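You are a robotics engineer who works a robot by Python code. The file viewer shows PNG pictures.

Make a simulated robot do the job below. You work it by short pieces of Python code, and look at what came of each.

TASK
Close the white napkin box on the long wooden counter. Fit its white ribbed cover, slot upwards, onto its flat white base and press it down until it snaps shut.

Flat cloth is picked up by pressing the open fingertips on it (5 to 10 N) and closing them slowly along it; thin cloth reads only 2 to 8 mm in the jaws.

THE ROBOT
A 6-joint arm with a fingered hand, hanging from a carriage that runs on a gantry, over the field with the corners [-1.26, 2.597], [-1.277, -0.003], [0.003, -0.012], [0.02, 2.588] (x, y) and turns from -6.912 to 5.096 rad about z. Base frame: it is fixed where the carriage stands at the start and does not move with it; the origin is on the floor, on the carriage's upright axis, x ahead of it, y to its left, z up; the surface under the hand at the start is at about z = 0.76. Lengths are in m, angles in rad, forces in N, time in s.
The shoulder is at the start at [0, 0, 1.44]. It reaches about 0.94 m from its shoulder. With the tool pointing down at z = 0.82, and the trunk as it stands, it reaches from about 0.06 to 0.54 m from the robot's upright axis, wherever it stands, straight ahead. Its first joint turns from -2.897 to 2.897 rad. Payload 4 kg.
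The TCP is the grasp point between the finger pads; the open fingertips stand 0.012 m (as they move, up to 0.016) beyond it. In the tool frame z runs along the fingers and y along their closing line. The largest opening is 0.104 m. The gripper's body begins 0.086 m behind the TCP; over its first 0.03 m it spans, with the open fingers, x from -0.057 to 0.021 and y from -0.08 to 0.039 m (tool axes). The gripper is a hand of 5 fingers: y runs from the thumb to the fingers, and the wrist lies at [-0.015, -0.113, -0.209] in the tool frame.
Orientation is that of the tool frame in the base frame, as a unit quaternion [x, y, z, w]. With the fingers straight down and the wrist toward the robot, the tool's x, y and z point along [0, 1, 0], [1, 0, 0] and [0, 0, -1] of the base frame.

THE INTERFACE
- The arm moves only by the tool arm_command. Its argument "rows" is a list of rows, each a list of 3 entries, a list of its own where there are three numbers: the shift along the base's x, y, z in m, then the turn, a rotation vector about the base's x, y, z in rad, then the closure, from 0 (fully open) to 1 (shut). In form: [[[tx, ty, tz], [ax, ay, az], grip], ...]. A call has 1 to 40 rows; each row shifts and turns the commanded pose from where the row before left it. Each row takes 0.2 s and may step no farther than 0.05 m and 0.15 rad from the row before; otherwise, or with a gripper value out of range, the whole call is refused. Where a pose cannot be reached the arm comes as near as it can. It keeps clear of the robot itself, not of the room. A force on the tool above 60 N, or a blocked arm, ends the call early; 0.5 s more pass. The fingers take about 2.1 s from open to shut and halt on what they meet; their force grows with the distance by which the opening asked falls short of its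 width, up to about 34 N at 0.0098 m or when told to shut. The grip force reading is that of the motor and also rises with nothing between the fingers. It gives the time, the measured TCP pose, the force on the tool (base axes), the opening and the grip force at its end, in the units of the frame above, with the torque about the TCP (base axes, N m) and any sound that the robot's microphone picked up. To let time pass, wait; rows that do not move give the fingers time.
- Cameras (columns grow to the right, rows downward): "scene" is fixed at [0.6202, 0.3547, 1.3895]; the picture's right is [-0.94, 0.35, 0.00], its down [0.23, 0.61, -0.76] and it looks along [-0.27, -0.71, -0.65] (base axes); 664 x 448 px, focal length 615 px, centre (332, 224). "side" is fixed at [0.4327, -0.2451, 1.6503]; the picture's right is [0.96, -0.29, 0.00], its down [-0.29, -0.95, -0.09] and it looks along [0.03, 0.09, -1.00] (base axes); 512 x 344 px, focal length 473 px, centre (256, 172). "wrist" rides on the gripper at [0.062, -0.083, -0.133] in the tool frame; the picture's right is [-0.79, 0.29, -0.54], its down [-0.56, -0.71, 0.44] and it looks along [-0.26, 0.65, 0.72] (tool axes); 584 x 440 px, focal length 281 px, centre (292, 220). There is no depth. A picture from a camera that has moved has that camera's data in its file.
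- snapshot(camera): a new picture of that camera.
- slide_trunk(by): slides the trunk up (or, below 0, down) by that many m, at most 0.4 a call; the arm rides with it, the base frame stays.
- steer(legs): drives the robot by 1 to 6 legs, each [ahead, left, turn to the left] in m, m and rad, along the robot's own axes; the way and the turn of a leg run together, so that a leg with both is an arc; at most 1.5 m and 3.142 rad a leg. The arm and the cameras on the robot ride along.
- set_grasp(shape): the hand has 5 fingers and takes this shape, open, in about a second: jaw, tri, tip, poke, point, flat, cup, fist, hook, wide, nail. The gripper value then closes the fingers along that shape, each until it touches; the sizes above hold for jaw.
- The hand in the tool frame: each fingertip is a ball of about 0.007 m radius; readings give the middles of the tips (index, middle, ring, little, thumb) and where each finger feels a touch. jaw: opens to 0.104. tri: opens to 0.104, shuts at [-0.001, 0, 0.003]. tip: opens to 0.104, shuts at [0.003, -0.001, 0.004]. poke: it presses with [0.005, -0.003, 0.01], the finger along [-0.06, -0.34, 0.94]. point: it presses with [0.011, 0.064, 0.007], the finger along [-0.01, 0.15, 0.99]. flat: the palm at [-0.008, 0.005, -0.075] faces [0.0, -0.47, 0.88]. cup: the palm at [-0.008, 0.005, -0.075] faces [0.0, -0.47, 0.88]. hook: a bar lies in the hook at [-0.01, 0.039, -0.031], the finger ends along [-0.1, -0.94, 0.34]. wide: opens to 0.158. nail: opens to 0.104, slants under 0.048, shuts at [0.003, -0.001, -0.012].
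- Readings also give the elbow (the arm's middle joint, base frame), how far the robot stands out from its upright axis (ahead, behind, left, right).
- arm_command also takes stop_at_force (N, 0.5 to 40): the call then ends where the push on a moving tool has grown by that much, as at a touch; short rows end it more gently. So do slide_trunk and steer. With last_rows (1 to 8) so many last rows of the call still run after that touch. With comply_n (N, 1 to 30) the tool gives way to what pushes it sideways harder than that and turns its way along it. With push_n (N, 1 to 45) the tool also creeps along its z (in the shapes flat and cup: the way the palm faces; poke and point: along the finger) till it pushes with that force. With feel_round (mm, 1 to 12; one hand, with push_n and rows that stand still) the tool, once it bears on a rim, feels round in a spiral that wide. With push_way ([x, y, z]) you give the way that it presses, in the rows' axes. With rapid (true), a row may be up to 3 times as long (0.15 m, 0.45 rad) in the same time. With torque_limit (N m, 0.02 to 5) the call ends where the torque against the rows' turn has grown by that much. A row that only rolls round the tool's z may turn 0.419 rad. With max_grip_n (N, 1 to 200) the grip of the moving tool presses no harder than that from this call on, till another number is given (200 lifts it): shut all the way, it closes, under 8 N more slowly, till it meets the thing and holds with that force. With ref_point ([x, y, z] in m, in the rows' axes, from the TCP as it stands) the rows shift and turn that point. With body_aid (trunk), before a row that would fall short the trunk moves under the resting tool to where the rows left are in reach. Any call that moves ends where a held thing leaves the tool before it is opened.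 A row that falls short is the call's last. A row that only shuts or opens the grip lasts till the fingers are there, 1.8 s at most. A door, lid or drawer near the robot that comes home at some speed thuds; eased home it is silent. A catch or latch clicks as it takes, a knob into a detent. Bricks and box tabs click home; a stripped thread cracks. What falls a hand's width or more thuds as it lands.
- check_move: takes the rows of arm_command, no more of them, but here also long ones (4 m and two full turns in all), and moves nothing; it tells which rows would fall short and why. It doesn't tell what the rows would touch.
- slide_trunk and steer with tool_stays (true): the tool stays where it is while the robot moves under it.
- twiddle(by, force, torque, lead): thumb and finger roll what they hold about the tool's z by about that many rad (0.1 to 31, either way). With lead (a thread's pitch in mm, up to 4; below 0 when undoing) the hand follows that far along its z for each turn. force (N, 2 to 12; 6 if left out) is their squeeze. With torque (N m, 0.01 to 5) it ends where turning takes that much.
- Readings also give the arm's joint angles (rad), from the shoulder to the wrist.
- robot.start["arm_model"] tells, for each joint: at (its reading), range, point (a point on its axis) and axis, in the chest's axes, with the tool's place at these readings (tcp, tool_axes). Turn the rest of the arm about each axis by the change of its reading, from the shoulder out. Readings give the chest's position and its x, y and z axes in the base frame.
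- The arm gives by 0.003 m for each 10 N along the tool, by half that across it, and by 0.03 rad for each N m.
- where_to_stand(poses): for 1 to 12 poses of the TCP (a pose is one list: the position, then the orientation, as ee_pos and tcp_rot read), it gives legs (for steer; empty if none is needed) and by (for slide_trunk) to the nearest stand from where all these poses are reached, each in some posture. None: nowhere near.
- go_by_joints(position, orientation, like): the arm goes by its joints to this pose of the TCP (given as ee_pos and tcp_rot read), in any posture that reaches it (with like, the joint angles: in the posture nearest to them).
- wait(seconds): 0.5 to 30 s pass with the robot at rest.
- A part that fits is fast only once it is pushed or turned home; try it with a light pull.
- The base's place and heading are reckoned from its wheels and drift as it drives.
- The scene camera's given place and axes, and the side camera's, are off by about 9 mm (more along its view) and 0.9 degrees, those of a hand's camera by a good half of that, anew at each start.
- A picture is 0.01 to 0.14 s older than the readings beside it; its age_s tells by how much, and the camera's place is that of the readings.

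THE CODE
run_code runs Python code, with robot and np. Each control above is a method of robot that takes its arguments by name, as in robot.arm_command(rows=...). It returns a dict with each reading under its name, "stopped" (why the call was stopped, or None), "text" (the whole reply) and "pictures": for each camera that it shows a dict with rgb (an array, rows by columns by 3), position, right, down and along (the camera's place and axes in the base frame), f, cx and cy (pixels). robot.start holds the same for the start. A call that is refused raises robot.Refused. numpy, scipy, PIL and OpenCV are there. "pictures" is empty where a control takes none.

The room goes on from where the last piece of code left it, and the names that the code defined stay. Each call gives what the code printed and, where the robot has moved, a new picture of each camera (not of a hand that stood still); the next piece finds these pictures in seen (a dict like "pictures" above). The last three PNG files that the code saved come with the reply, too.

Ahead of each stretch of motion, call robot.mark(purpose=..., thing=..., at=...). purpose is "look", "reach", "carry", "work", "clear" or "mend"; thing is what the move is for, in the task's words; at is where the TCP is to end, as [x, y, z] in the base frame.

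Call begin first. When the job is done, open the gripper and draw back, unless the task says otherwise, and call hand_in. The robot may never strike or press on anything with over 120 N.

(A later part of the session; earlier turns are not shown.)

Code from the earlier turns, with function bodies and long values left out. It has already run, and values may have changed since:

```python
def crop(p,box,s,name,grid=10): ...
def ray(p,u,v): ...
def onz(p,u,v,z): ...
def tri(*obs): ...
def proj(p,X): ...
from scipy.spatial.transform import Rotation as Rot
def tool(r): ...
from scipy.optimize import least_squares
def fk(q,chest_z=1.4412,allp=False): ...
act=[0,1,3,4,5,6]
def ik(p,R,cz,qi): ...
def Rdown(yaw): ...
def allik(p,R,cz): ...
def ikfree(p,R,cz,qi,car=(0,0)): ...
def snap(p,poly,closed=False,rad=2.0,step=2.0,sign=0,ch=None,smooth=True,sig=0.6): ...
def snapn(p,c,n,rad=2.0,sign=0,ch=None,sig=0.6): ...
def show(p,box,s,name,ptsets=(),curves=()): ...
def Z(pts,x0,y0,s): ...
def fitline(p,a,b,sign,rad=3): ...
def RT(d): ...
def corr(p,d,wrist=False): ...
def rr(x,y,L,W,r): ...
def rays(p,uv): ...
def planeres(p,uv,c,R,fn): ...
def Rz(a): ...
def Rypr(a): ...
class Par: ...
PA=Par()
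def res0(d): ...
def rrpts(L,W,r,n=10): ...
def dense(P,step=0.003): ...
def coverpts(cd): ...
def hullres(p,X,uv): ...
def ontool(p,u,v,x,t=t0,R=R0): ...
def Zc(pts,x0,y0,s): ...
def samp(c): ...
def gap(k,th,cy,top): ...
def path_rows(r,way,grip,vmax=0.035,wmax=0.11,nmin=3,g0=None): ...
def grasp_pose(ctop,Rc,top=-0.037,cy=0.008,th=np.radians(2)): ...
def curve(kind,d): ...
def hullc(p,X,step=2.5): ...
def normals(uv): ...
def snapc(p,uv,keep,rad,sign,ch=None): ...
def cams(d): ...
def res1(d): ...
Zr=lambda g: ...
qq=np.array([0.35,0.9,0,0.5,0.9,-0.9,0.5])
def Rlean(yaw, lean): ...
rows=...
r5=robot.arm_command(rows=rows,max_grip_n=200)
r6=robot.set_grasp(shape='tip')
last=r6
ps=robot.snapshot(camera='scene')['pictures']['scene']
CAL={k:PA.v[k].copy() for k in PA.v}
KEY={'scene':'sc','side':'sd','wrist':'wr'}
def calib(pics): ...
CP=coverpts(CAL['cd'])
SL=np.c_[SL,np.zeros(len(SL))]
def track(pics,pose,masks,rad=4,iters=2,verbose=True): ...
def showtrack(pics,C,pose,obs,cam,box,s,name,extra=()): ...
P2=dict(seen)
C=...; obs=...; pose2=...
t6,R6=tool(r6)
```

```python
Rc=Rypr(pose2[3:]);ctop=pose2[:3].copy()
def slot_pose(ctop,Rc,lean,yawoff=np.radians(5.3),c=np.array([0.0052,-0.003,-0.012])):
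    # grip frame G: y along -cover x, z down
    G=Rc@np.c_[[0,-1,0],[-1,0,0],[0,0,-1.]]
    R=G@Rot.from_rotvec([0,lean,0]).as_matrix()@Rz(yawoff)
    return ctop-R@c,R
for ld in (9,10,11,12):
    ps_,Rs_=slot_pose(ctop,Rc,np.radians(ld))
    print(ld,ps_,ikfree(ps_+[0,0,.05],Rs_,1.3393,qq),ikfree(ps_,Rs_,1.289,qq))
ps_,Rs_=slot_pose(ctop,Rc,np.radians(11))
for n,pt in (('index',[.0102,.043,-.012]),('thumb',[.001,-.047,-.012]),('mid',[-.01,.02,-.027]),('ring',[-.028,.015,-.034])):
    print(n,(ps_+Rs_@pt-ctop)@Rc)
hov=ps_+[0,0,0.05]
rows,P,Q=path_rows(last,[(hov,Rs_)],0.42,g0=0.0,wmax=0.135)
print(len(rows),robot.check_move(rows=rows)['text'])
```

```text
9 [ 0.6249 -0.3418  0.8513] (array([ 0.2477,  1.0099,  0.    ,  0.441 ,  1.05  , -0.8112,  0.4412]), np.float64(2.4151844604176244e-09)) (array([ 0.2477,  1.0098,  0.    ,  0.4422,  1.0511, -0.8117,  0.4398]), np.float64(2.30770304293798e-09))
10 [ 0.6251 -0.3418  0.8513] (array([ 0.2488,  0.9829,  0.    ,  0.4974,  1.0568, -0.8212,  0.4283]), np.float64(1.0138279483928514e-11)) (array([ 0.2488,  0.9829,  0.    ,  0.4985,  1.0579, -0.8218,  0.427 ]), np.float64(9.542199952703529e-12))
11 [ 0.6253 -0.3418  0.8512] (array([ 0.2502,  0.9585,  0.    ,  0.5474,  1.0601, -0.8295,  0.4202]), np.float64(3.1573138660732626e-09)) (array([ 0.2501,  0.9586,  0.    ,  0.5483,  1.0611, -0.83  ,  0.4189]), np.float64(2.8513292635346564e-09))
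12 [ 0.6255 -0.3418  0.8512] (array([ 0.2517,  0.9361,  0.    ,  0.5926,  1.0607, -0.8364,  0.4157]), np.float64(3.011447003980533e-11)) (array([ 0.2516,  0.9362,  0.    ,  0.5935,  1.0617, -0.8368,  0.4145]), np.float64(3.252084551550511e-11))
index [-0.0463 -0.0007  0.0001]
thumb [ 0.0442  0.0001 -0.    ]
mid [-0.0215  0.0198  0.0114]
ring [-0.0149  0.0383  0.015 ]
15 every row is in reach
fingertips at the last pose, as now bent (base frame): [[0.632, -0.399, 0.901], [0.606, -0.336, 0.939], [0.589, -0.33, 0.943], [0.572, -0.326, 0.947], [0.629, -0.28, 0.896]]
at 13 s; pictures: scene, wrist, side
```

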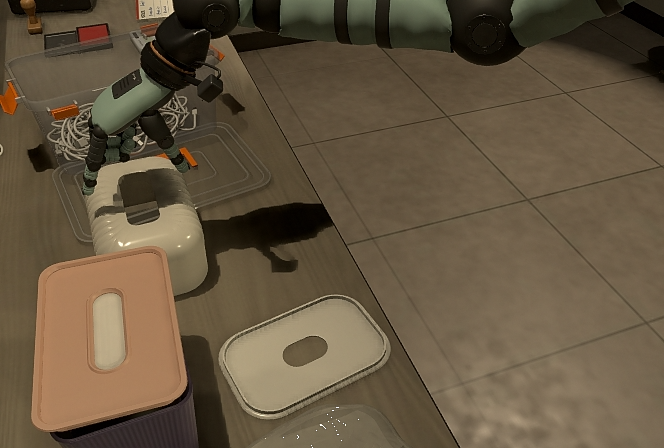

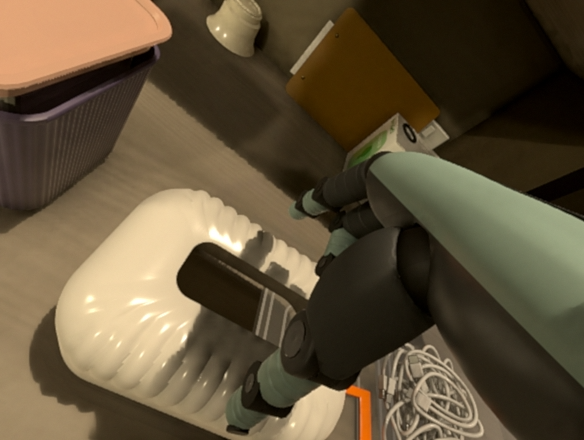

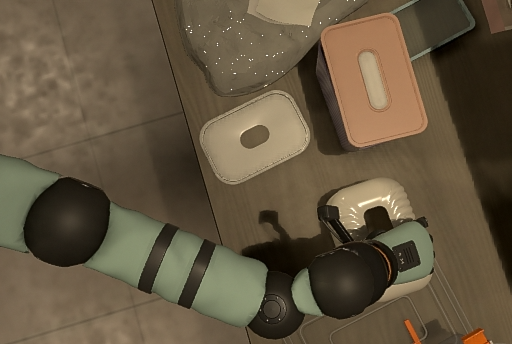

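```python
ps_,Rs_=slot_pose(ctop,Rc,np.radians(10))
hov=ps_+[0,0,0.048]
rows,P,Q=path_rows(last,[(hov,Rs_)],0.42,g0=0.0,wmax=0.135)
robot.mark(purpose='reach',thing='white ribbed cover',at=[float(x) for x in ps_])
r7=robot.arm_command(rows=rows);print(r7['text']);last=r7
t,R=tool(r7);print('tips in cover frame',(np.array(r7['fingertips'])@R.T+t-ctop)@Rc, t-hov, Rot.from_matrix(R@Rs_.T).as_rotvec())
```

```text
time_s: 16.6
ee_pos: [0.6237, -0.3405, 0.8966]
tcp_rot: [0.994, -0.034, 0.099, 0.022]
ft_force: [0.2, -0.4, 0.1]
moment: [-0.02, 0.02, 0.02]
grip_width: 0.061
gripper_force: 0.1
shape: tip
fingertips: [[0.0089, 0.0358, 0.0045], [-0.01, -0.0024, -0.0472], [-0.0266, -0.0072, -0.0545], [-0.042, -0.0095, -0.0621], [0.0002, -0.0384, 0.003]]
joint angles: [0.246, 0.976, 0.0, 0.496, 1.049, -0.815, 0.443]
elbow: [0.3211, -0.0816, 1.1602]
joints allow a turn about the tool's z of: [0.0, -1.92]
trunk travel left (down, up): [-0.29, 0.308]
robot x, y, heading: [-0.0002, 0.0037, -0.003]
stands out: [0.68, 0.094, 0.094, 0.394]
chest position: [-0.0002, -0.0002, 1.3393]
chest axes: [[1.0, 0.0, 0.0], [0.0, 1.0, 0.0001], [0.0, -0.0001, 1.0]]
tips in cover frame [[-0.0402 -0.0024  0.0291]
 [-0.0004  0.0216  0.0773]
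 [ 0.006   0.0387  0.0817]
 [ 0.0097  0.055   0.0865]
 [ 0.0345 -0.0005  0.0303]] [-0.0014  0.0013 -0.0027] [ 0.0013 -0.002  -0.0027]
at 17 s; pictures: scene, wrist, side
```

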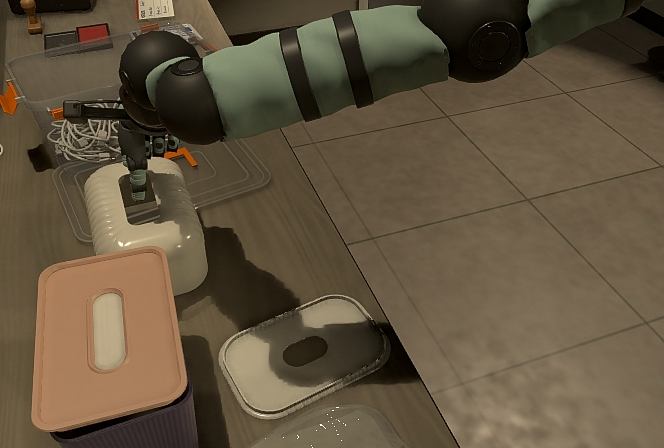

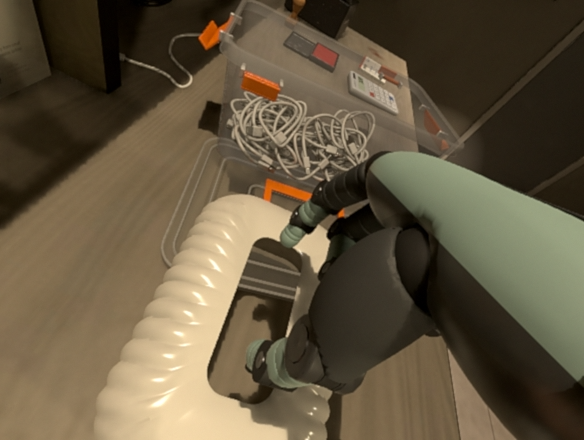

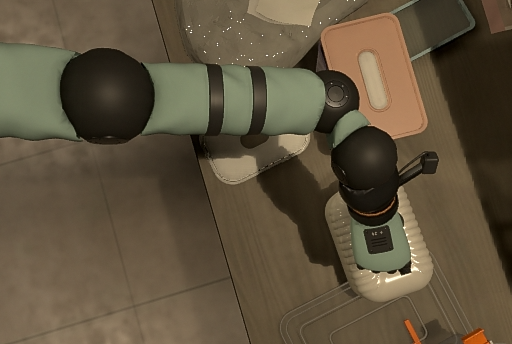

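```python
P3=dict(seen);C=calib(P3);t7,R7=tool(r7)
R=Rypr(pose2[3:])
show(P3['wrist'],(170,160,400,430),4,'a.png',[],[proj(C['wrist'],SL@R.T+pose2[:3]),hullc(C['wrist'],CP@R.T+pose2[:3]),proj(C['wrist'],np.array(r7['fingertips'])@R7.T+t7)])
crop(P2['wrist'],(170,160,400,440),4,'b.png')
show(P3['scene'],(80,110,210,250),6,'c.png',[],[proj(C['scene'],SL@R.T+pose2[:3]),proj(C['scene'],np.array(r7['fingertips'])@R7.T+t7)])
```

```text
at 17 s; pictures: a.png, b.png, c.png
```

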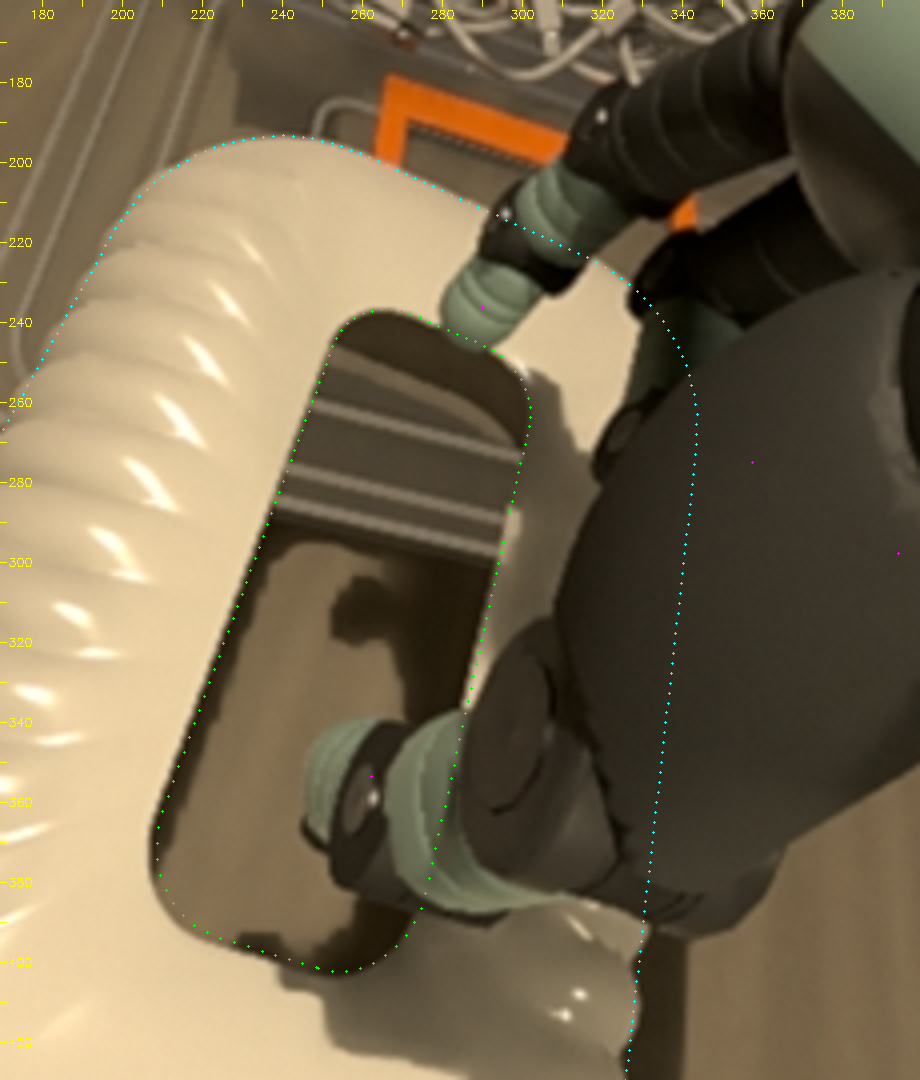

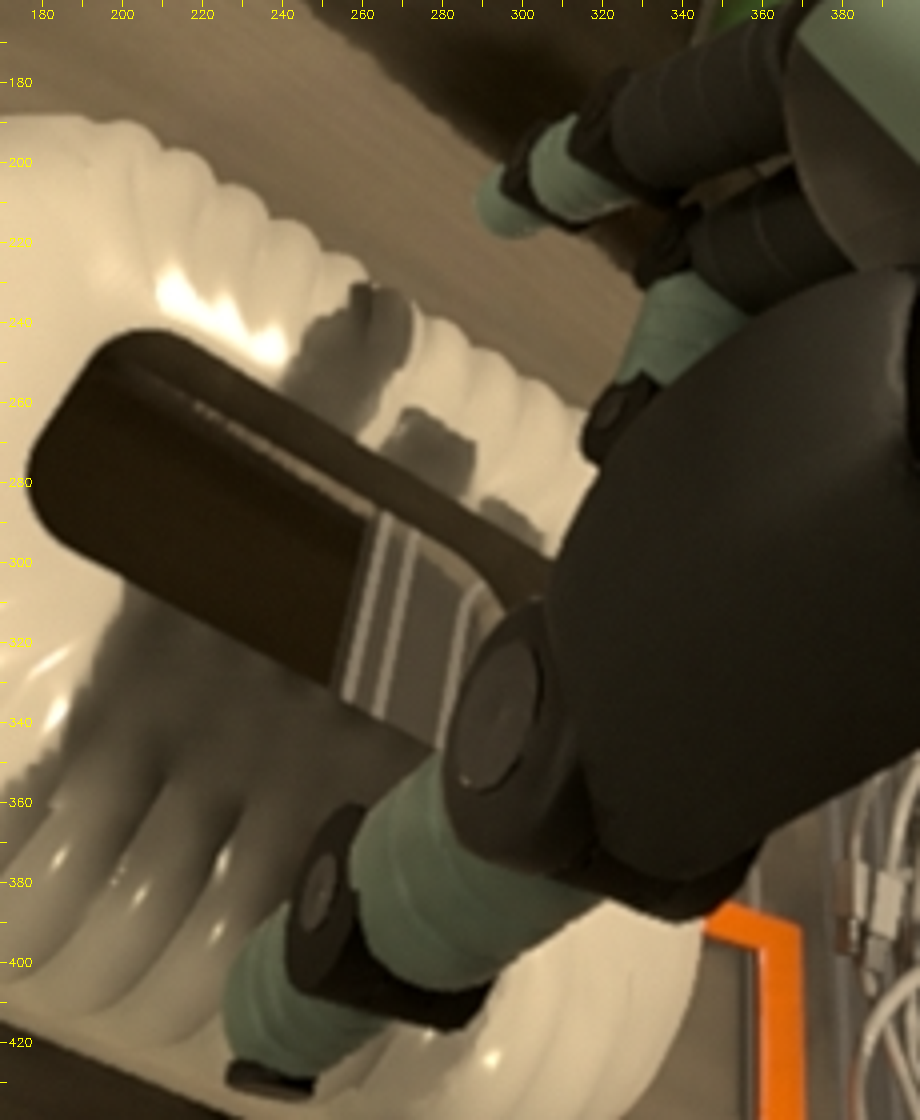

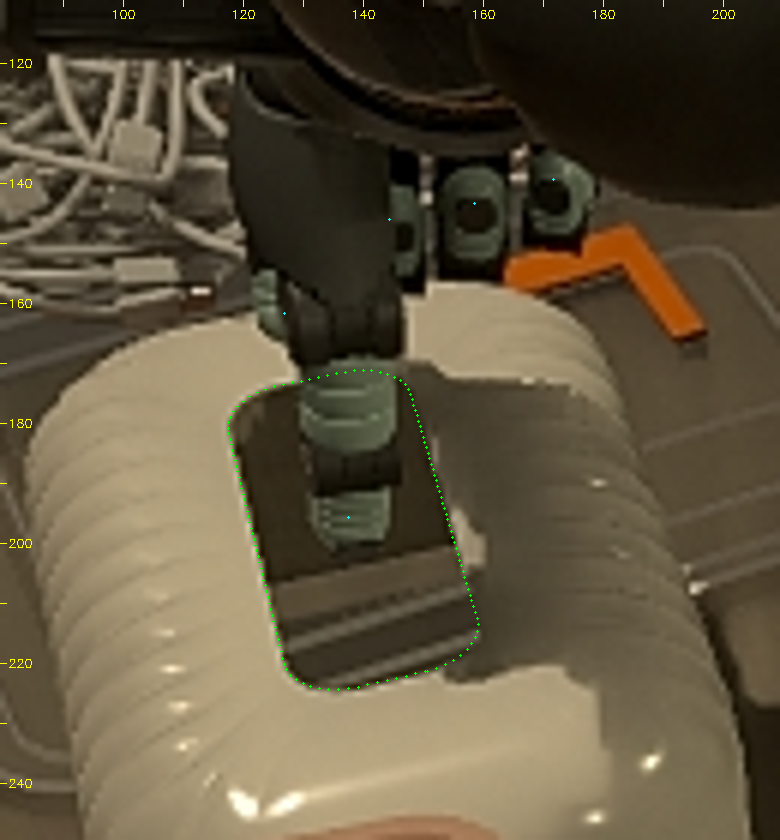

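```python
C2=calib(P2)
for lab,Cw,tt,RR,pts_ in (('open',C2['wrist'],t6,R6,[(497,712),(318,888),(592,118),(520,163)]),('0.061',C['wrist'],t7,R7,[(512,735),(360,800),(597,128),(500,222)])):
    print(lab,[np.round(ontool(Cw,u,v,x,tt,RR)[1:],4).tolist() for (u,v),x in zip(Zc(pts_,170,160,4),[.0145,.0115,.0205,.019])])
```

```text
open [[-0.0421, -0.0487], [-0.0542, -0.0184], [0.0407, -0.0383], [0.0509, -0.0135]]
0.061 [[-0.0464, -0.0528], [-0.0479, -0.0214], [0.0355, -0.0416], [0.0351, -0.0157]]
at 17 s; pictures: none, as the robot has not moved
```

```python
ps_,Rs_=slot_pose(ctop,Rc,np.radians(10),c=np.array([0.0052,-0.0045,-0.0125]))
robot.mark(purpose='reach',thing='white ribbed cover',at=[float(x) for x in ps_])
r=robot.slide_trunk(by=-0.033);print(r['ee_pos'],r['ft_force'],r['stopped'],r.get('touch'))
t,R=tool(r);dp=ps_-t;dw=Rot.from_matrix(Rs_@R.T).as_rotvec();print(dp,dw)
rows=[[[dp[0]/2,dp[1]/2,dp[2]*.25],(dw/2).tolist(),0.42]]*2+[[[0,0,dp[2]*.25],[0,0,0],0.42]]*2
r8=robot.arm_command(rows=rows,stop_at_force=4);print(r8['text']);last=r8
t,R=tool(r8);print('tips in cover frame',(np.array(r8['fingertips'])@R.T+t-ctop)@Rc,'top in tool',(ctop-t)@R)
```

```text
[0.6258, -0.3396, 0.8645] [0.2, -0.1, 0.5] None None
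[-0.0007 -0.0038 -0.0136] [ 0.0011  0.0018 -0.0011]
time_s: 18.9
ee_pos: [0.6231, -0.3434, 0.8521]
tcp_rot: [0.994, -0.033, 0.099, 0.024]
ft_force: [1.6, 0.5, 0.7]
moment: [-0.02, 0.02, 0.04]
grip_width: 0.0602
gripper_force: 0.1
shape: tip
fingertips: [[0.0089, 0.0358, 0.0045], [-0.0102, -0.004, -0.0471], [-0.0266, -0.0072, -0.0545], [-0.0414, -0.01, -0.0612], [0.0002, -0.0384, 0.003]]
touch: [[0.0114, 0.0503, -0.0143], -, -, -, -]
joint angles: [0.257, 0.979, 0.0, 0.436, 0.991, -0.785, 0.508]
elbow: [0.3255, -0.088, 1.1303]
joints allow a turn about the tool's z of: [0.0, -1.92]
trunk travel left (down, up): [-0.257, 0.341]
robot x, y, heading: [-0.0001, 0.0037, -0.003]
stands out: [0.678, 0.094, 0.094, 0.398]
chest position: [0.0005, 0.0004, 1.3086]
chest axes: [[1.0, 0.0, 0.0], [0.0, 1.0, 0.0001], [0.0, -0.0001, 1.0]]
tips in cover frame [[-0.0405 -0.0009 -0.0153]
 [ 0.001   0.0232  0.0326]
 [ 0.0058  0.0403  0.0371]
 [ 0.0099  0.0557  0.0411]
 [ 0.0341  0.001  -0.0144]] top in tool [ 0.0069 -0.0047 -0.0109]
at 19 s; pictures: scene, wrist, side
```

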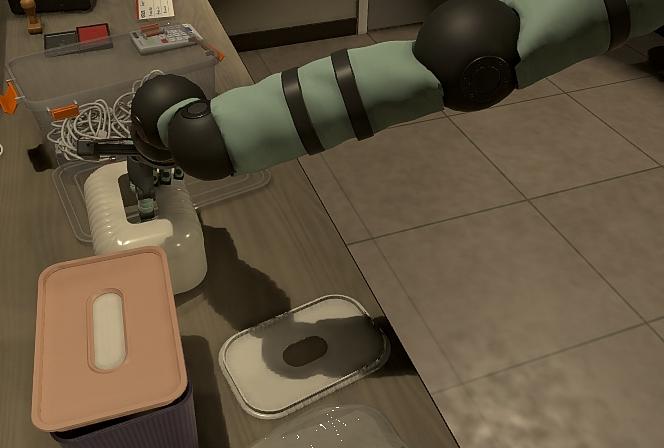

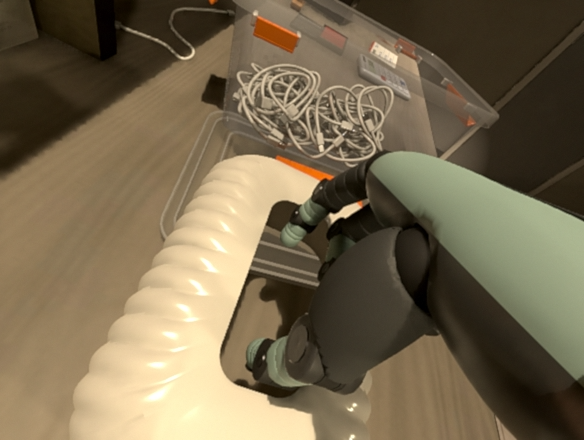

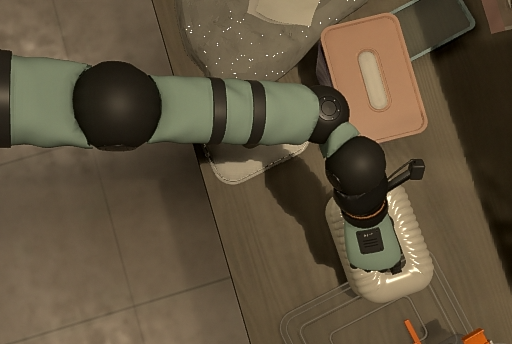

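```python
P4=dict(seen);C=calib(P4);t8,R8=tool(r8)
R=Rypr(pose2[3:])
show(P4['wrist'],(190,160,380,420),4,'a.png',[],[proj(C['wrist'],SL@R.T+pose2[:3]),hullc(C['wrist'],CP@R.T+pose2[:3]),proj(C['wrist'],np.array(r8['fingertips']+[[0.0114,0.0503,-0.0143]])@R8.T+t8)])
show(P4['scene'],(80,130,210,260),6,'c.png',[],[proj(C['scene'],SL@R.T+pose2[:3]),proj(C['scene'],np.array(r8['fingertips'])@R8.T+t8)])
print((np.array([0.0114,0.0503,-0.0143])@R8.T+t8-ctop)@Rc)
```

```text
[-0.0552  0.0013  0.0034]
at 19 s; pictures: a.png, c.png
```

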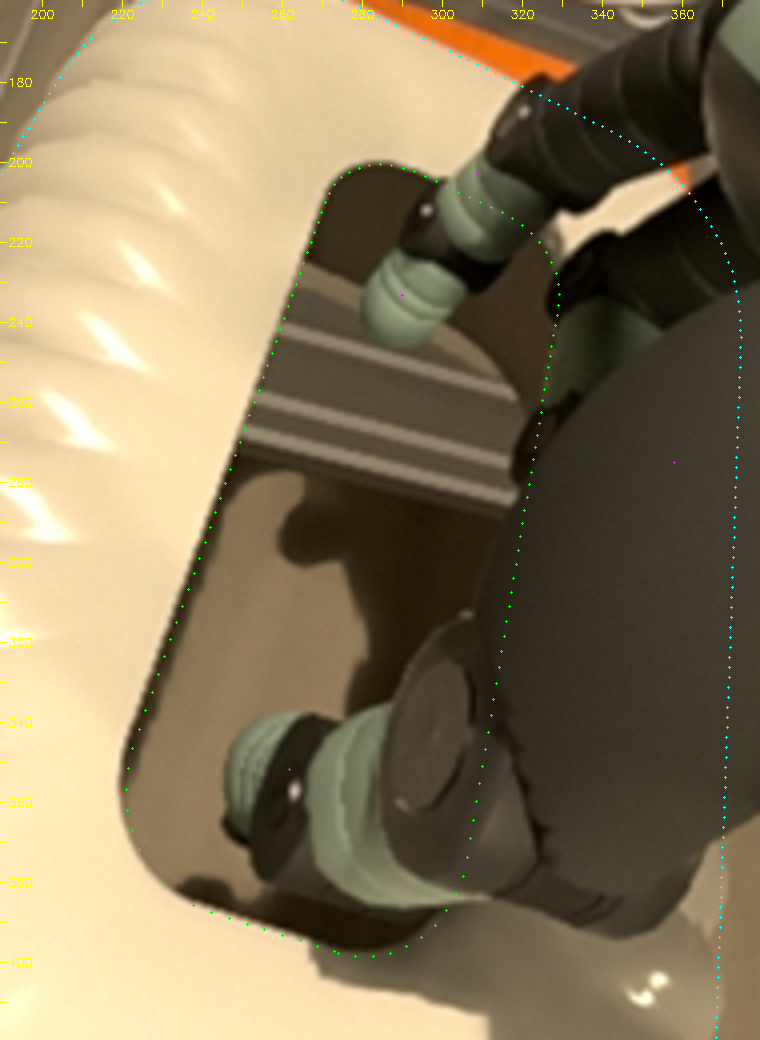

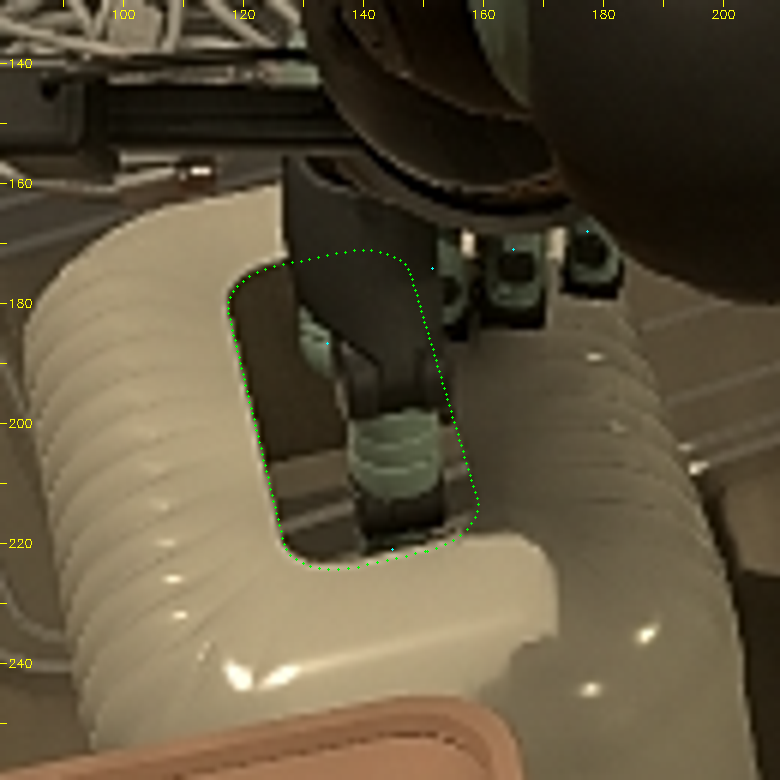

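```python
robot.mark(purpose='reach',thing='white ribbed cover',at=[0.6256,-0.3424,0.848])
rows=[[[0.0013,0.0006,-0.002],[0,0,0],0.42],[[0.0012,0.0004,-0.002],[0,0,0],0.42]]+[Zr(g) for g in (0.33,0.25,0.18,0.18,0.18)]
r9=robot.arm_command(rows=rows);print(r9['text']);last=r9
t,R=tool(r9);print('tips in cover frame',(np.array(r9['fingertips'])@R.T+t-ctop)@Rc,'top in tool',(ctop-t)@R)
```

```text
time_s: 21.4
ee_pos: [0.6252, -0.3432, 0.8469]
tcp_rot: [0.994, -0.033, 0.099, 0.023]
ft_force: [-0.3, -0.5, -0.3]
mean force: [0.12, 0.04, -0.44]
moment: [0.02, -0.01, 0.01]
grip_width: 0.0795
gripper_force: 0.0
shape: tip
fingertips: [[0.0081, 0.0402, 0.005], [-0.0104, -0.0044, -0.0487], [-0.0255, -0.0069, -0.0581], [-0.0418, -0.0108, -0.0636], [0.0008, -0.0423, 0.0039]]
touch: [[0.012, 0.0514, -0.0169], -, -, -, [0.0003, -0.0537, -0.0172]]
joint angles: [0.257, 0.997, 0.0, 0.384, 0.963, -0.766, 0.548]
elbow: [0.3248, -0.0868, 1.1353]
joints allow a turn about the tool's z of: [0.0, -1.92]
trunk travel left (down, up): [-0.257, 0.341]
robot x, y, heading: [-0.0001, 0.0037, -0.003]
stands out: [0.68, 0.094, 0.094, 0.397]
chest position: [0.0004, 0.0003, 1.3086]
chest axes: [[1.0, 0.0, 0.0], [0.0, 1.0, 0.0], [0.0, 0.0, 1.0]]
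tips in cover frame [[-0.0444 -0.0018 -0.0213]
 [ 0.0018  0.0216  0.029 ]
 [ 0.0057  0.0378  0.0356]
 [ 0.0111  0.0544  0.0383]
 [ 0.0384 -0.0021 -0.0203]] top in tool [ 0.0059 -0.0042 -0.0164]
at 21 s; pictures: scene, wrist, side
```

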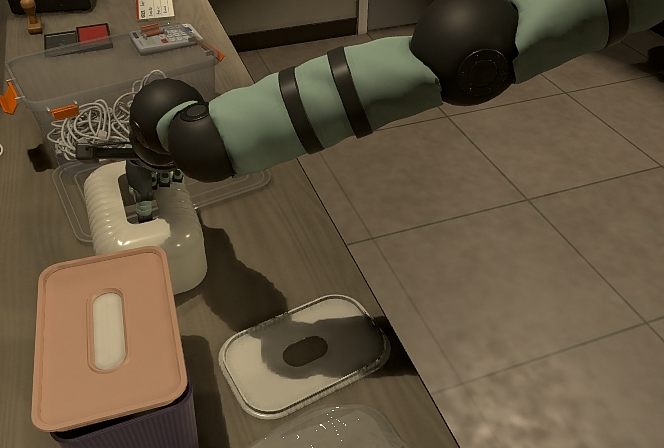

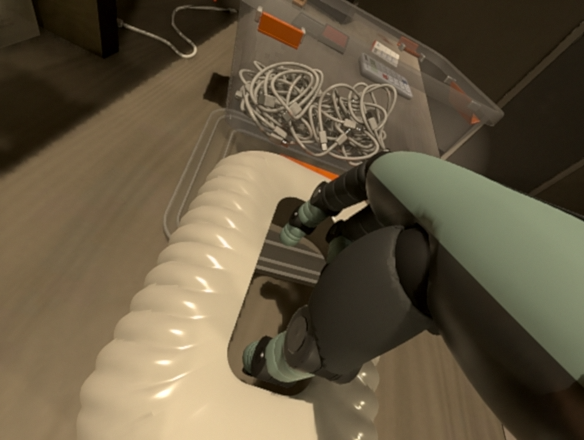

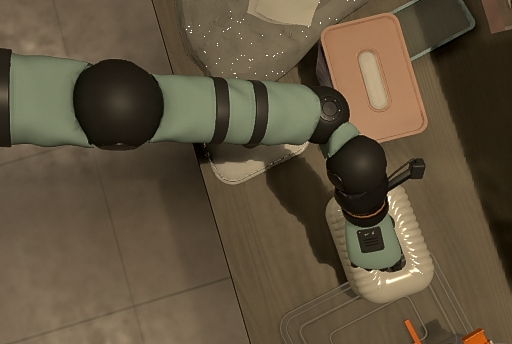

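```python
robot.mark(purpose='carry',thing='white ribbed cover',at=[0.48,-0.099,0.845])
rows=[Zr(0.08),Zr(0.0),Zr(0.0)]+[[[0,0,z],[0,0,0],0.0] for z in (0.002,0.004,0.006,0.008,0.006,0.003)]
r10=robot.arm_command(rows=rows);print(r10['text']);last=r10
```

```text
time_s: 28.9
ee_pos: [0.6262, -0.342, 0.8758]
tcp_rot: [0.994, -0.032, 0.099, 0.023]
ft_force: [0.1, 0.0, -1.3]
moment: [0.0, 0.01, 0.0]
grip_width: 0.0904
gripper_force: 0.1
shape: tip
fingertips: [[0.0105, 0.0448, 0.0047], [-0.0092, -0.0031, -0.0476], [-0.0261, -0.0062, -0.0555], [-0.0417, -0.0089, -0.062], [0.0013, -0.0503, 0.0042]]
touch: [[0.0111, 0.0528, -0.0174], [-0.0105, 0.0335, -0.0219], -, -, [0.0026, -0.0528, -0.0166]]
joint angles: [0.25, 0.993, 0.0, 0.494, 1.061, -0.824, 0.421]
elbow: [0.3272, -0.0829, 1.1364]
joints allow a turn about the tool's z of: [0.0, -1.92]
trunk travel left (down, up): [-0.257, 0.341]
robot x, y, heading: [-0.0001, 0.0037, -0.003]
stands out: [0.682, 0.094, 0.094, 0.398]
chest position: [0.0004, 0.0004, 1.3086]
chest axes: [[1.0, 0.0, -0.0001], [0.0, 1.0, 0.0001], [0.0001, -0.0001, 1.0]]
at 29 s; pictures: scene, wrist, side
```

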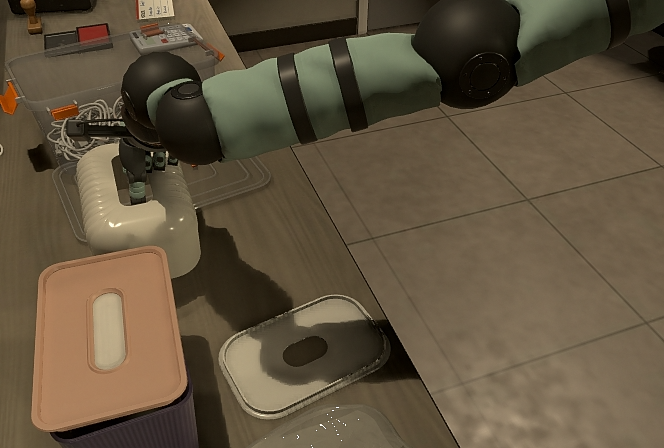

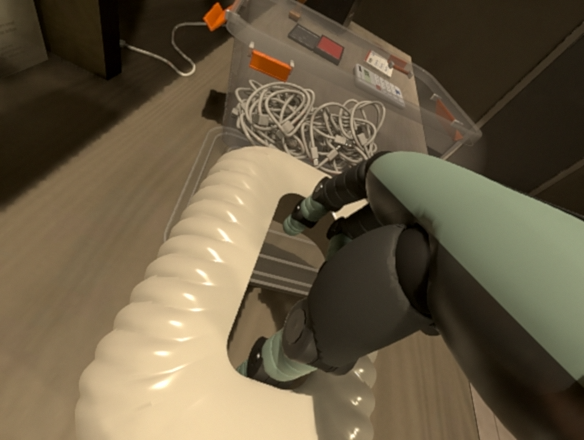

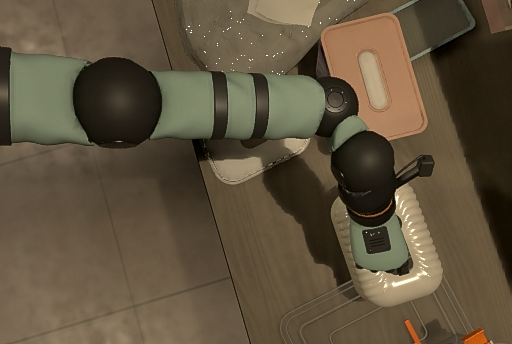

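```python
P5=dict(seen);t10,R10=tool(r10);t9,R9=tool(r9)
g=pose2.copy();g[:3]=(ctop-t9)@R9@R10.T+t10+[0,-0.0025,0]
mk={('scene','hull'):lambda u,v:((v>150)&(v<243)&(u<105))|((u>172)&(v>195)&(v<290)),('scene','slot'):lambda u,v:(u<122)&(v>170)|((v>203)&(u<130)),
  ('wrist','slot'):lambda u,v:(u<282)&(v<372),('wrist','hull'):lambda u,v:(u<300),('side','hull'):lambda u,v:(v>262)|((u>415)&(v>205))|((u<345)&(v>205))}
pose5,obs,C=track(P5,g,mk,rad=6,iters=3)
showtrack(P5,C,pose5,obs,'wrist',(60,130,400,440),3,'a.png')
showtrack(P5,C,pose5,obs,'scene',(60,120,220,290),5,'b.png')
showtrack(P5,C,pose5,obs,'side',(310,165,460,320),5,'c.png')
Rh=R10.T@Rypr(pose5[3:]);th_=(pose5[:3]-t10)@R10;print(th_)
```

```text
pose [ 0.6315 -0.3413  0.8942] [90.1817 -1.2523  3.1393] +- [0.0001 0.0004 0.0004] [0.1551 0.2859 0.3269] {('scene', 'hull'): (80, 0.32), ('scene', 'slot'): (42, 1.15), ('wrist', 'slot'): (47, 0.11), ('wrist', 'hull'): (155, 0.65), ('side', 'hull'): (104, 0.31)}
[ 0.0088 -0.0003 -0.017 ]
at 29 s; pictures: a.png, b.png, c.png
```

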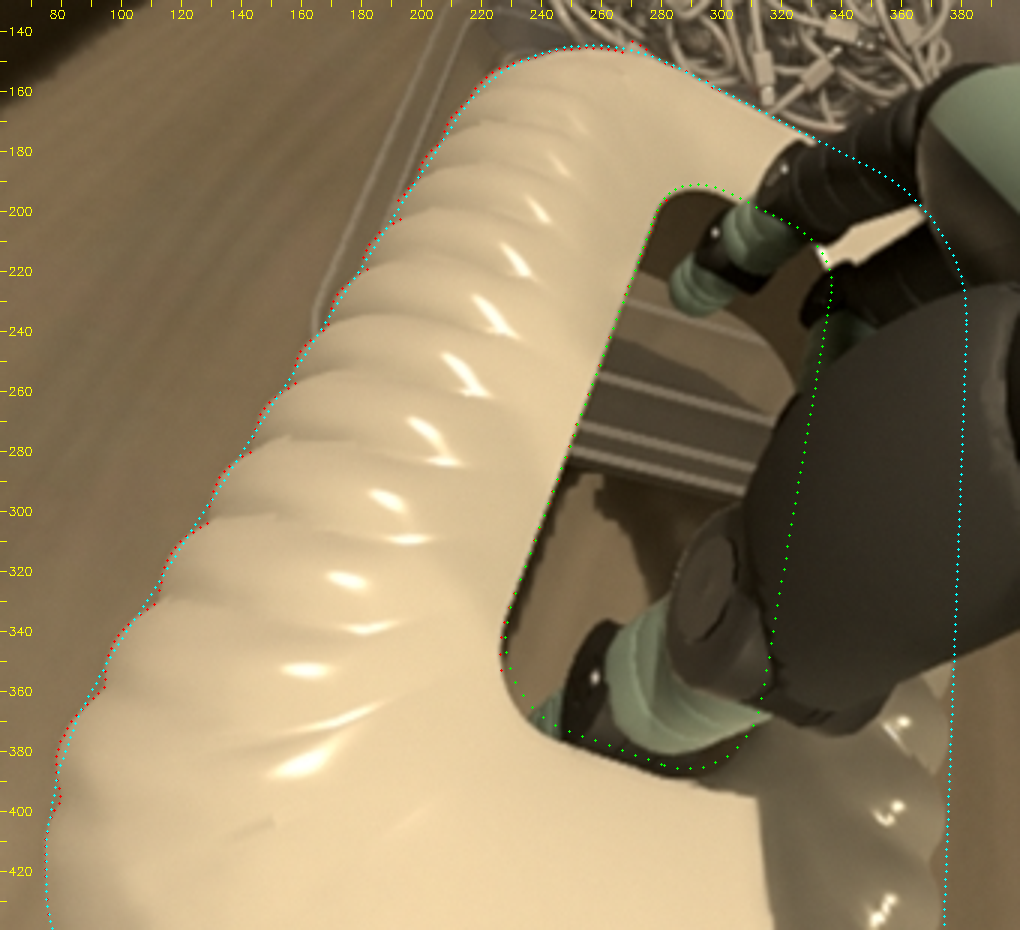

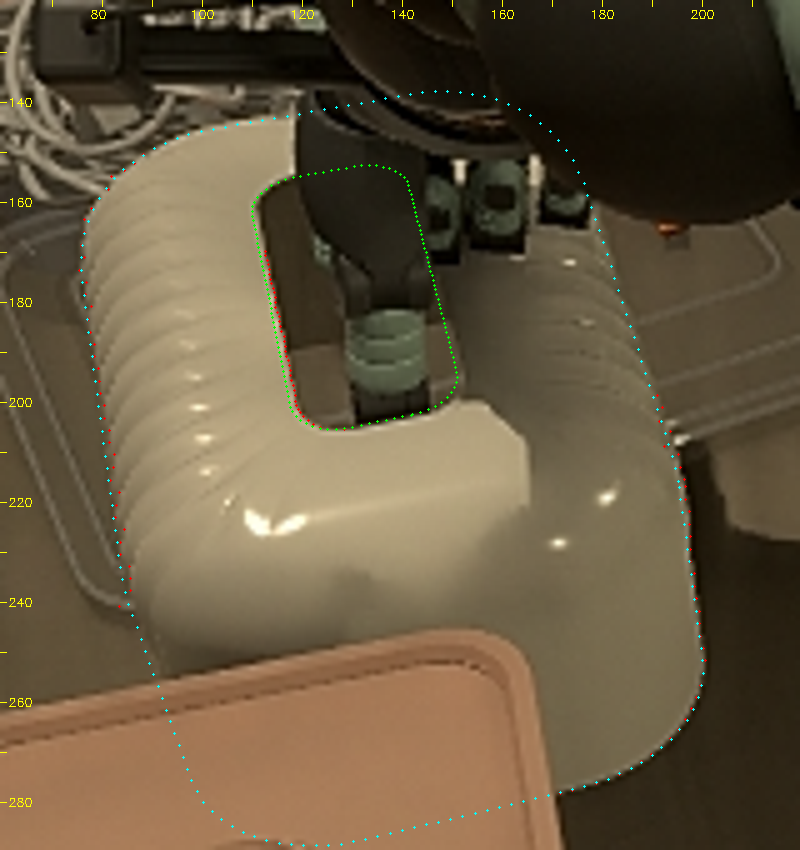

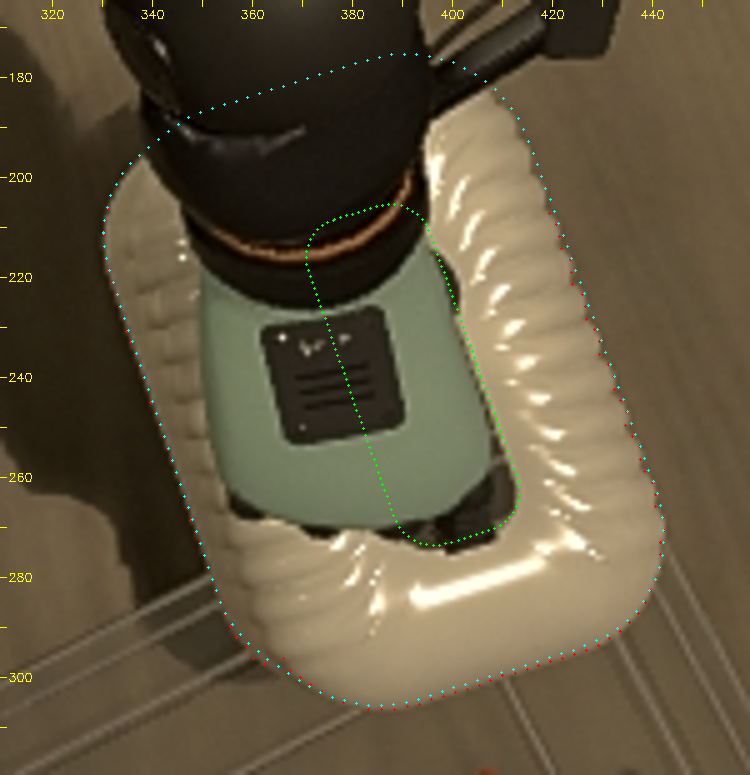

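```python
bx,by,byaw=CAL['base'];zt=CAL['zt'][0];H=CAL['cd'][3]
def hand_for(ctop_,Rc_,Rh=Rh,th_=th_):
    R=Rc_@Rh.T;return ctop_-R@th_,R
Rfin=Rz(byaw+np.pi)
ph,Rhov=hand_for(np.array([bx,by,zt+0.022+H]),Rfin)
pl,_=hand_for(np.array([bx,by,zt+0.002+H]),Rfin)
print(ph,pl,Rhov)
def plan(up):
    t=t10+[0,0,up]
    zc=pose5[2]+up
    m1=hand_for(np.array([0.535,-0.262,max(0.9,0.45*zc+0.55*0.895)]),Rz(np.radians(140))@Rot.from_rotvec([-.01,.025,0]).as_matrix())
    m2=hand_for(np.array([0.486,-0.135,0.893]),Rz(np.radians(181)))
    return path_rows((t,R10),[m1,m2,(ph,Rhov)],0.0,vmax=0.03,wmax=0.11)
for up in (0,0.04,0.07,0.10):
    rows,P,Q=plan(up);q=np.array(r10['joint angles']);o=[];cl=[]
    for p_,Q_ in zip(list(P)+[pl],list(Q.as_matrix())+[Rhov]):
        q,e=ikfree(p_,Q_,1.3086+up,q);o.append(np.r_[q[act],e])
        X=CP@(Q_@Rh).T+p_+Q_@th_;Y=(X-CAL['pink'][:3])@Rz(CAL['pink'][3]);cl.append(rr(Y[:,0],Y[:,1],*CAL['pdim']).min())
    o=np.array(o);print(up,len(rows),'min',o.min(0).round(2),'max',o.max(0).round(3),'end',o[-1].round(2),'clear',round(min(cl),3))
```

```text
[ 0.4809 -0.1044  0.8604] [ 0.4809 -0.1044  0.8404] [[-0.0899  0.9955 -0.0296]
 [ 0.9808  0.0937  0.1713]
 [ 0.1733 -0.0137 -0.9848]]
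0 18 min [ 0.25  0.35  0.51 -1.77 -1.37 -0.21  0.  ] max [ 0.696  0.985  1.719  1.122 -0.827  1.415  0.   ] end [ 0.61  0.37  1.67 -1.63 -1.06  1.11  0.  ] clear 0.007
0.04 18 min [ 0.25  0.29  0.51 -1.5  -1.3  -0.11  0.  ] max [ 0.685  0.985  1.684  1.108 -0.827  1.064  0.   ] end [ 0.6   0.29  1.6  -1.37 -1.05  0.82  0.  ] clear 0.007
0.07 18 min [ 0.25  0.25  0.51 -1.31 -1.25 -0.06  0.  ] max [ 0.668  0.985  1.652  1.102 -0.827  0.834  0.   ] end [ 0.59  0.25  1.54 -1.2  -1.03  0.63  0.  ] clear 0.007
0.1 18 min [ 0.25  0.21  0.51 -1.14 -1.2  -0.01  0.  ] max [ 0.651  0.985  1.609  1.095 -0.827  0.644  0.   ] end [ 0.58  0.21  1.47 -1.04 -0.98  0.46  0.  ] clear 0.007
at 29 s; pictures: none, as the robot has not moved
```

```python
def plan(up):
    t=t10+[0,0,up]
    m1=hand_for(np.array([0.53,-0.305,0.925]),Rz(np.radians(128))@Rot.from_rotvec([-.012,.03,0]).as_matrix())
    m2=hand_for(np.array([0.479,-0.19,0.898]),Rz(np.radians(170))@Rot.from_rotvec([-.004,.01,0]).as_matrix())
    return path_rows((t,R10),[m1,m2,(ph,Rhov)],0.0,vmax=0.03,wmax=0.11)
up=0.07
rows,P,Q=plan(up);q=np.array(r10['joint angles'])
for p_,Q_ in zip(list(P)+[pl],list(Q.as_matrix())+[Rhov]):
    q,e=ikfree(p_,Q_,1.3086+up,q)
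    X=CP@(Q_@Rh).T+p_+Q_@th_;Y=(X-CAL['pink'][:3])@Rz(CAL['pink'][3])
    print(p_,q[act].round(2),round(e,4),'pink',rr(Y[:,0],Y[:,1],*CAL['pdim']).min().round(3),'zmin',X[:,2].min().round(3),'y',X[:,1].min().round(3),X[:,1].max().round(3))
```

```text
[ 0.6262 -0.342   0.9458] [ 0.25  0.99  0.51  1.07 -0.83  0.41] 0.0 pink 0.052 zmin 0.861 y -0.446 -0.243
[ 0.6204 -0.3408  0.9435] [ 0.25  0.93  0.63  1.09 -0.85  0.33] 0.0 pink 0.05 zmin 0.859 y -0.445 -0.241
[ 0.6064 -0.338   0.9379] [ 0.27  0.82  0.84  1.1  -0.91  0.19] 0.0 pink 0.046 zmin 0.854 y -0.443 -0.235
[ 0.5885 -0.3339  0.9308] [ 0.29  0.71  1.04  1.08 -0.97  0.06] 0.0 pink 0.043 zmin 0.847 y -0.44 -0.229
[ 0.5713 -0.3293  0.924 ] [ 0.32  0.61  1.2   1.01 -1.03 -0.02] 0.0 pink 0.045 zmin 0.841 y -0.435 -0.222
[ 0.5548 -0.3237  0.9177] [ 0.35  0.52  1.33  0.9  -1.09 -0.05] 0.0 pink 0.053 zmin 0.835 y -0.429 -0.216
[ 0.5396 -0.3169  0.9118] [ 0.39  0.44  1.44  0.74 -1.14 -0.03] 0.0 pink 0.064 zmin 0.83 y -0.421 -0.209
[ 0.5258 -0.3086  0.9066] [ 0.45  0.37  1.53  0.52 -1.19  0.05] 0.0 pink 0.076 zmin 0.825 y -0.41 -0.201
[ 0.5136 -0.2985  0.9022] [ 0.51  0.31  1.6   0.22 -1.22  0.18] 0.0 pink 0.091 zmin 0.821 y -0.397 -0.193
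[ 0.5032 -0.2863  0.8984] [ 0.59  0.27  1.64 -0.12 -1.23  0.36] 0.0 pink 0.085 zmin 0.817 y -0.382 -0.183
[ 0.4945 -0.2721  0.8948] [ 0.66  0.26  1.66 -0.45 -1.22  0.53] 0.0 pink 0.068 zmin 0.814 y -0.364 -0.171
[ 0.4876 -0.2554  0.8913] [ 0.7   0.26  1.66 -0.72 -1.2   0.66] 0.0 pink 0.053 zmin 0.811 y -0.343 -0.158
[ 0.4825 -0.2361  0.8876] [ 0.73  0.27  1.65 -0.92 -1.17  0.75] 0.0 pink 0.039 zmin 0.807 y -0.318 -0.143
[ 0.4792 -0.2142  0.8834] [ 0.73  0.27  1.65 -1.07 -1.14  0.79] 0.0 pink 0.03 zmin 0.804 y -0.291 -0.127
[ 0.4777 -0.1892  0.8784] [ 0.72  0.27  1.63 -1.17 -1.11  0.81] 0.0 pink 0.029 zmin 0.799 y -0.26 -0.107
[ 0.4779 -0.1616  0.8727] [ 0.69  0.27  1.62 -1.24 -1.08  0.8 ] 0.0 pink 0.034 zmin 0.794 y -0.226 -0.085
[ 0.4792 -0.132   0.8664] [ 0.65  0.27  1.6  -1.29 -1.06  0.78] 0.0 pink 0.032 zmin 0.788 y -0.198 -0.054
[ 0.4805 -0.1113  0.8619] [ 0.61  0.27  1.59 -1.31 -1.05  0.76] 0.0 pink 0.031 zmin 0.783 y -0.182 -0.03
[ 0.4809 -0.1044  0.8604] [ 0.6   0.27  1.58 -1.31 -1.05  0.75] 0.0 pink 0.03 zmin 0.782 y -0.176 -0.021
[ 0.4809 -0.1044  0.8404] [ 0.59  0.25  1.54 -1.2  -1.03  0.63] 0.0 pink 0.03 zmin 0.762 y -0.176 -0.021
at 29 s; pictures: none, as the robot has not moved
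```

```python
robot.mark(purpose='carry',thing='white ribbed cover',at=[float(x) for x in pl])
r=robot.slide_trunk(by=0.07);print(r['ee_pos'],r['stopped'],r.get('touch'),r['chest position'])
m1=hand_for(np.array([0.53,-0.305,0.925]),Rz(np.radians(128))@Rot.from_rotvec([-.012,.03,0]).as_matrix())
m2=hand_for(np.array([0.479,-0.19,0.898]),Rz(np.radians(170))@Rot.from_rotvec([-.004,.01,0]).as_matrix())
rows,P,Q=path_rows(r,[m1,m2,(ph,Rhov)],0.0,vmax=0.027,wmax=0.1)
ck=robot.check_move(rows=rows)['text'];print(ck)
if ck.startswith('every row') and r.get('touch'):
    r11=robot.arm_command(rows=rows);print(r11['text']);last=r11
```

```text
[0.625, -0.3415, 0.9459] None [[0.0112, 0.0534, -0.0163], [-0.0107, 0.0333, -0.0224], None, None, [0.0013, -0.0515, -0.0169]] [0.0001, -0.0007, 1.3781]
every row is in reach
fingertips at the last pose, as now bent (base frame): [[0.528, -0.091, 0.857], [0.481, -0.124, 0.905], [0.479, -0.141, 0.911], [0.478, -0.158, 0.915], [0.432, -0.108, 0.858]]
time_s: 35.2
ee_pos: [0.4825, -0.1031, 0.8606]
tcp_rot: [0.672, 0.736, 0.052, -0.07]
ft_force: [-0.2, 0.6, -0.6]
moment: [-0.03, 0.0, -0.02]
grip_width: 0.0905
gripper_force: 0.1
shape: tip
fingertips: [[0.009, 0.0426, 0.0061], [-0.0092, -0.0031, -0.0476], [-0.0261, -0.0062, -0.0555], [-0.0417, -0.0089, -0.062], [0.0008, -0.052, 0.0045]]
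touch: [[0.011, 0.0504, -0.0155], -, -, -, [0.0026, -0.055, -0.0167]]
joint angles: [0.595, 0.279, 0.0, 1.576, -1.311, -1.051, 0.757]
elbow: [0.1162, -0.0774, 1.0283]
joints allow a turn about the tool's z of: [0.349, -0.175]
trunk travel left (down, up): [-0.327, 0.271]
robot x, y, heading: [-0.0001, 0.0037, -0.003]
stands out: [0.539, 0.098, 0.098, 0.275]
chest position: [0.0003, -0.0008, 1.3781]
chest axes: [[1.0, 0.0, 0.0002], [0.0, 1.0, -0.0001], [-0.0002, 0.0001, 1.0]]
at 35 s; pictures: scene, wrist, side
```

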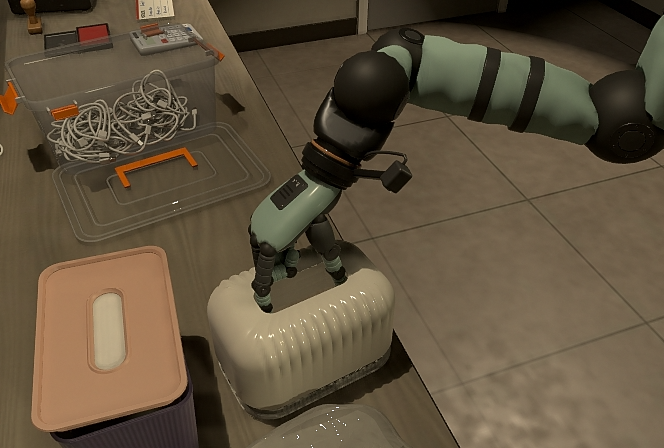

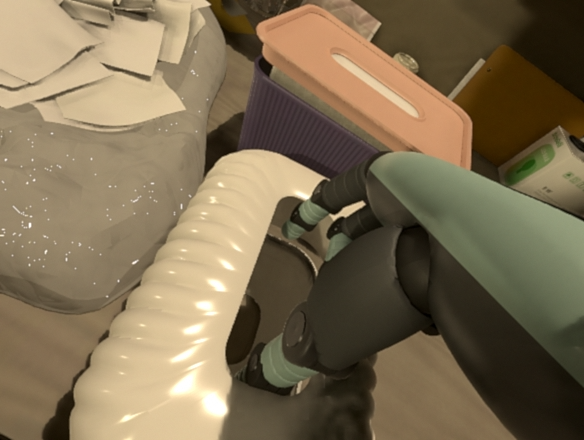

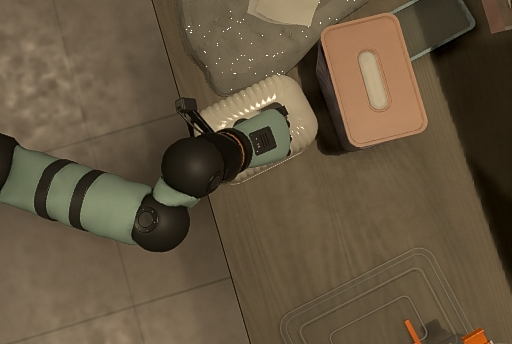

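```python
P6=dict(seen);t11,R11=tool(r11)
def topose(c,R):
    yaw=np.arctan2(R[1,0],R[0,0]);rv=Rot.from_matrix(Rz(-yaw)@R).as_rotvec();return np.r_[c,yaw+rv[2],rv[:2]]
g=topose(t11+R11@(th_+[0,-0.002,0]),R11@Rh);print(g[:3],np.degrees(g[3:]))
mk6={('scene','hull'):lambda u,v:((u<243)&(v<395))|((u>350)&(v<350))|(v>=350),('scene','slot'):lambda u,v:(v>283)&(u>275),
  ('wrist','slot'):lambda u,v:(u<290)&(v<372),('wrist','hull'):lambda u,v:(u<300),('side','hull'):lambda u,v:(u>218)&((v<160)|(u>255))}
pose6,obs,C=track(P6,g,mk6,rad=4,iters=3)
B=curve('base',CAL)
showtrack(P6,C,pose6,obs,'wrist',(50,130,400,440),3,'a.png')
showtrack(P6,C,pose6,obs,'scene',(195,235,410,435),5,'b.png',[B])
showtrack(P6,C,pose6,obs,'side',(180,60,330,195),7,'c.png',[B])
R=Rypr(pose6[3:]);print('bottom centre',pose6[:3]+R@[0,0,-H],'base',bx,by,np.degrees(byaw))
```

```text
[ 0.48   -0.0976  0.8789] [-170.63      0.0134   -0.2219]
pose [ 0.4801 -0.0984  0.8784] [-170.4034   -0.4023   -0.2283] +- [0.0005 0.0001 0.0003] [0.16   0.2433 0.3558] {('scene', 'hull'): (137, 0.46), ('scene', 'slot'): (43, 0.1), ('wrist', 'slot'): (53, 0.21), ('wrist', 'hull'): (162, 0.63), ('side', 'hull'): (87, 0.6)}
bottom centre [ 0.4796 -0.0978  0.7817] base 0.48027472609711597 -0.0986625019899318 9.452257752563728
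at 35 s; pictures: a.png, b.png, c.png
```

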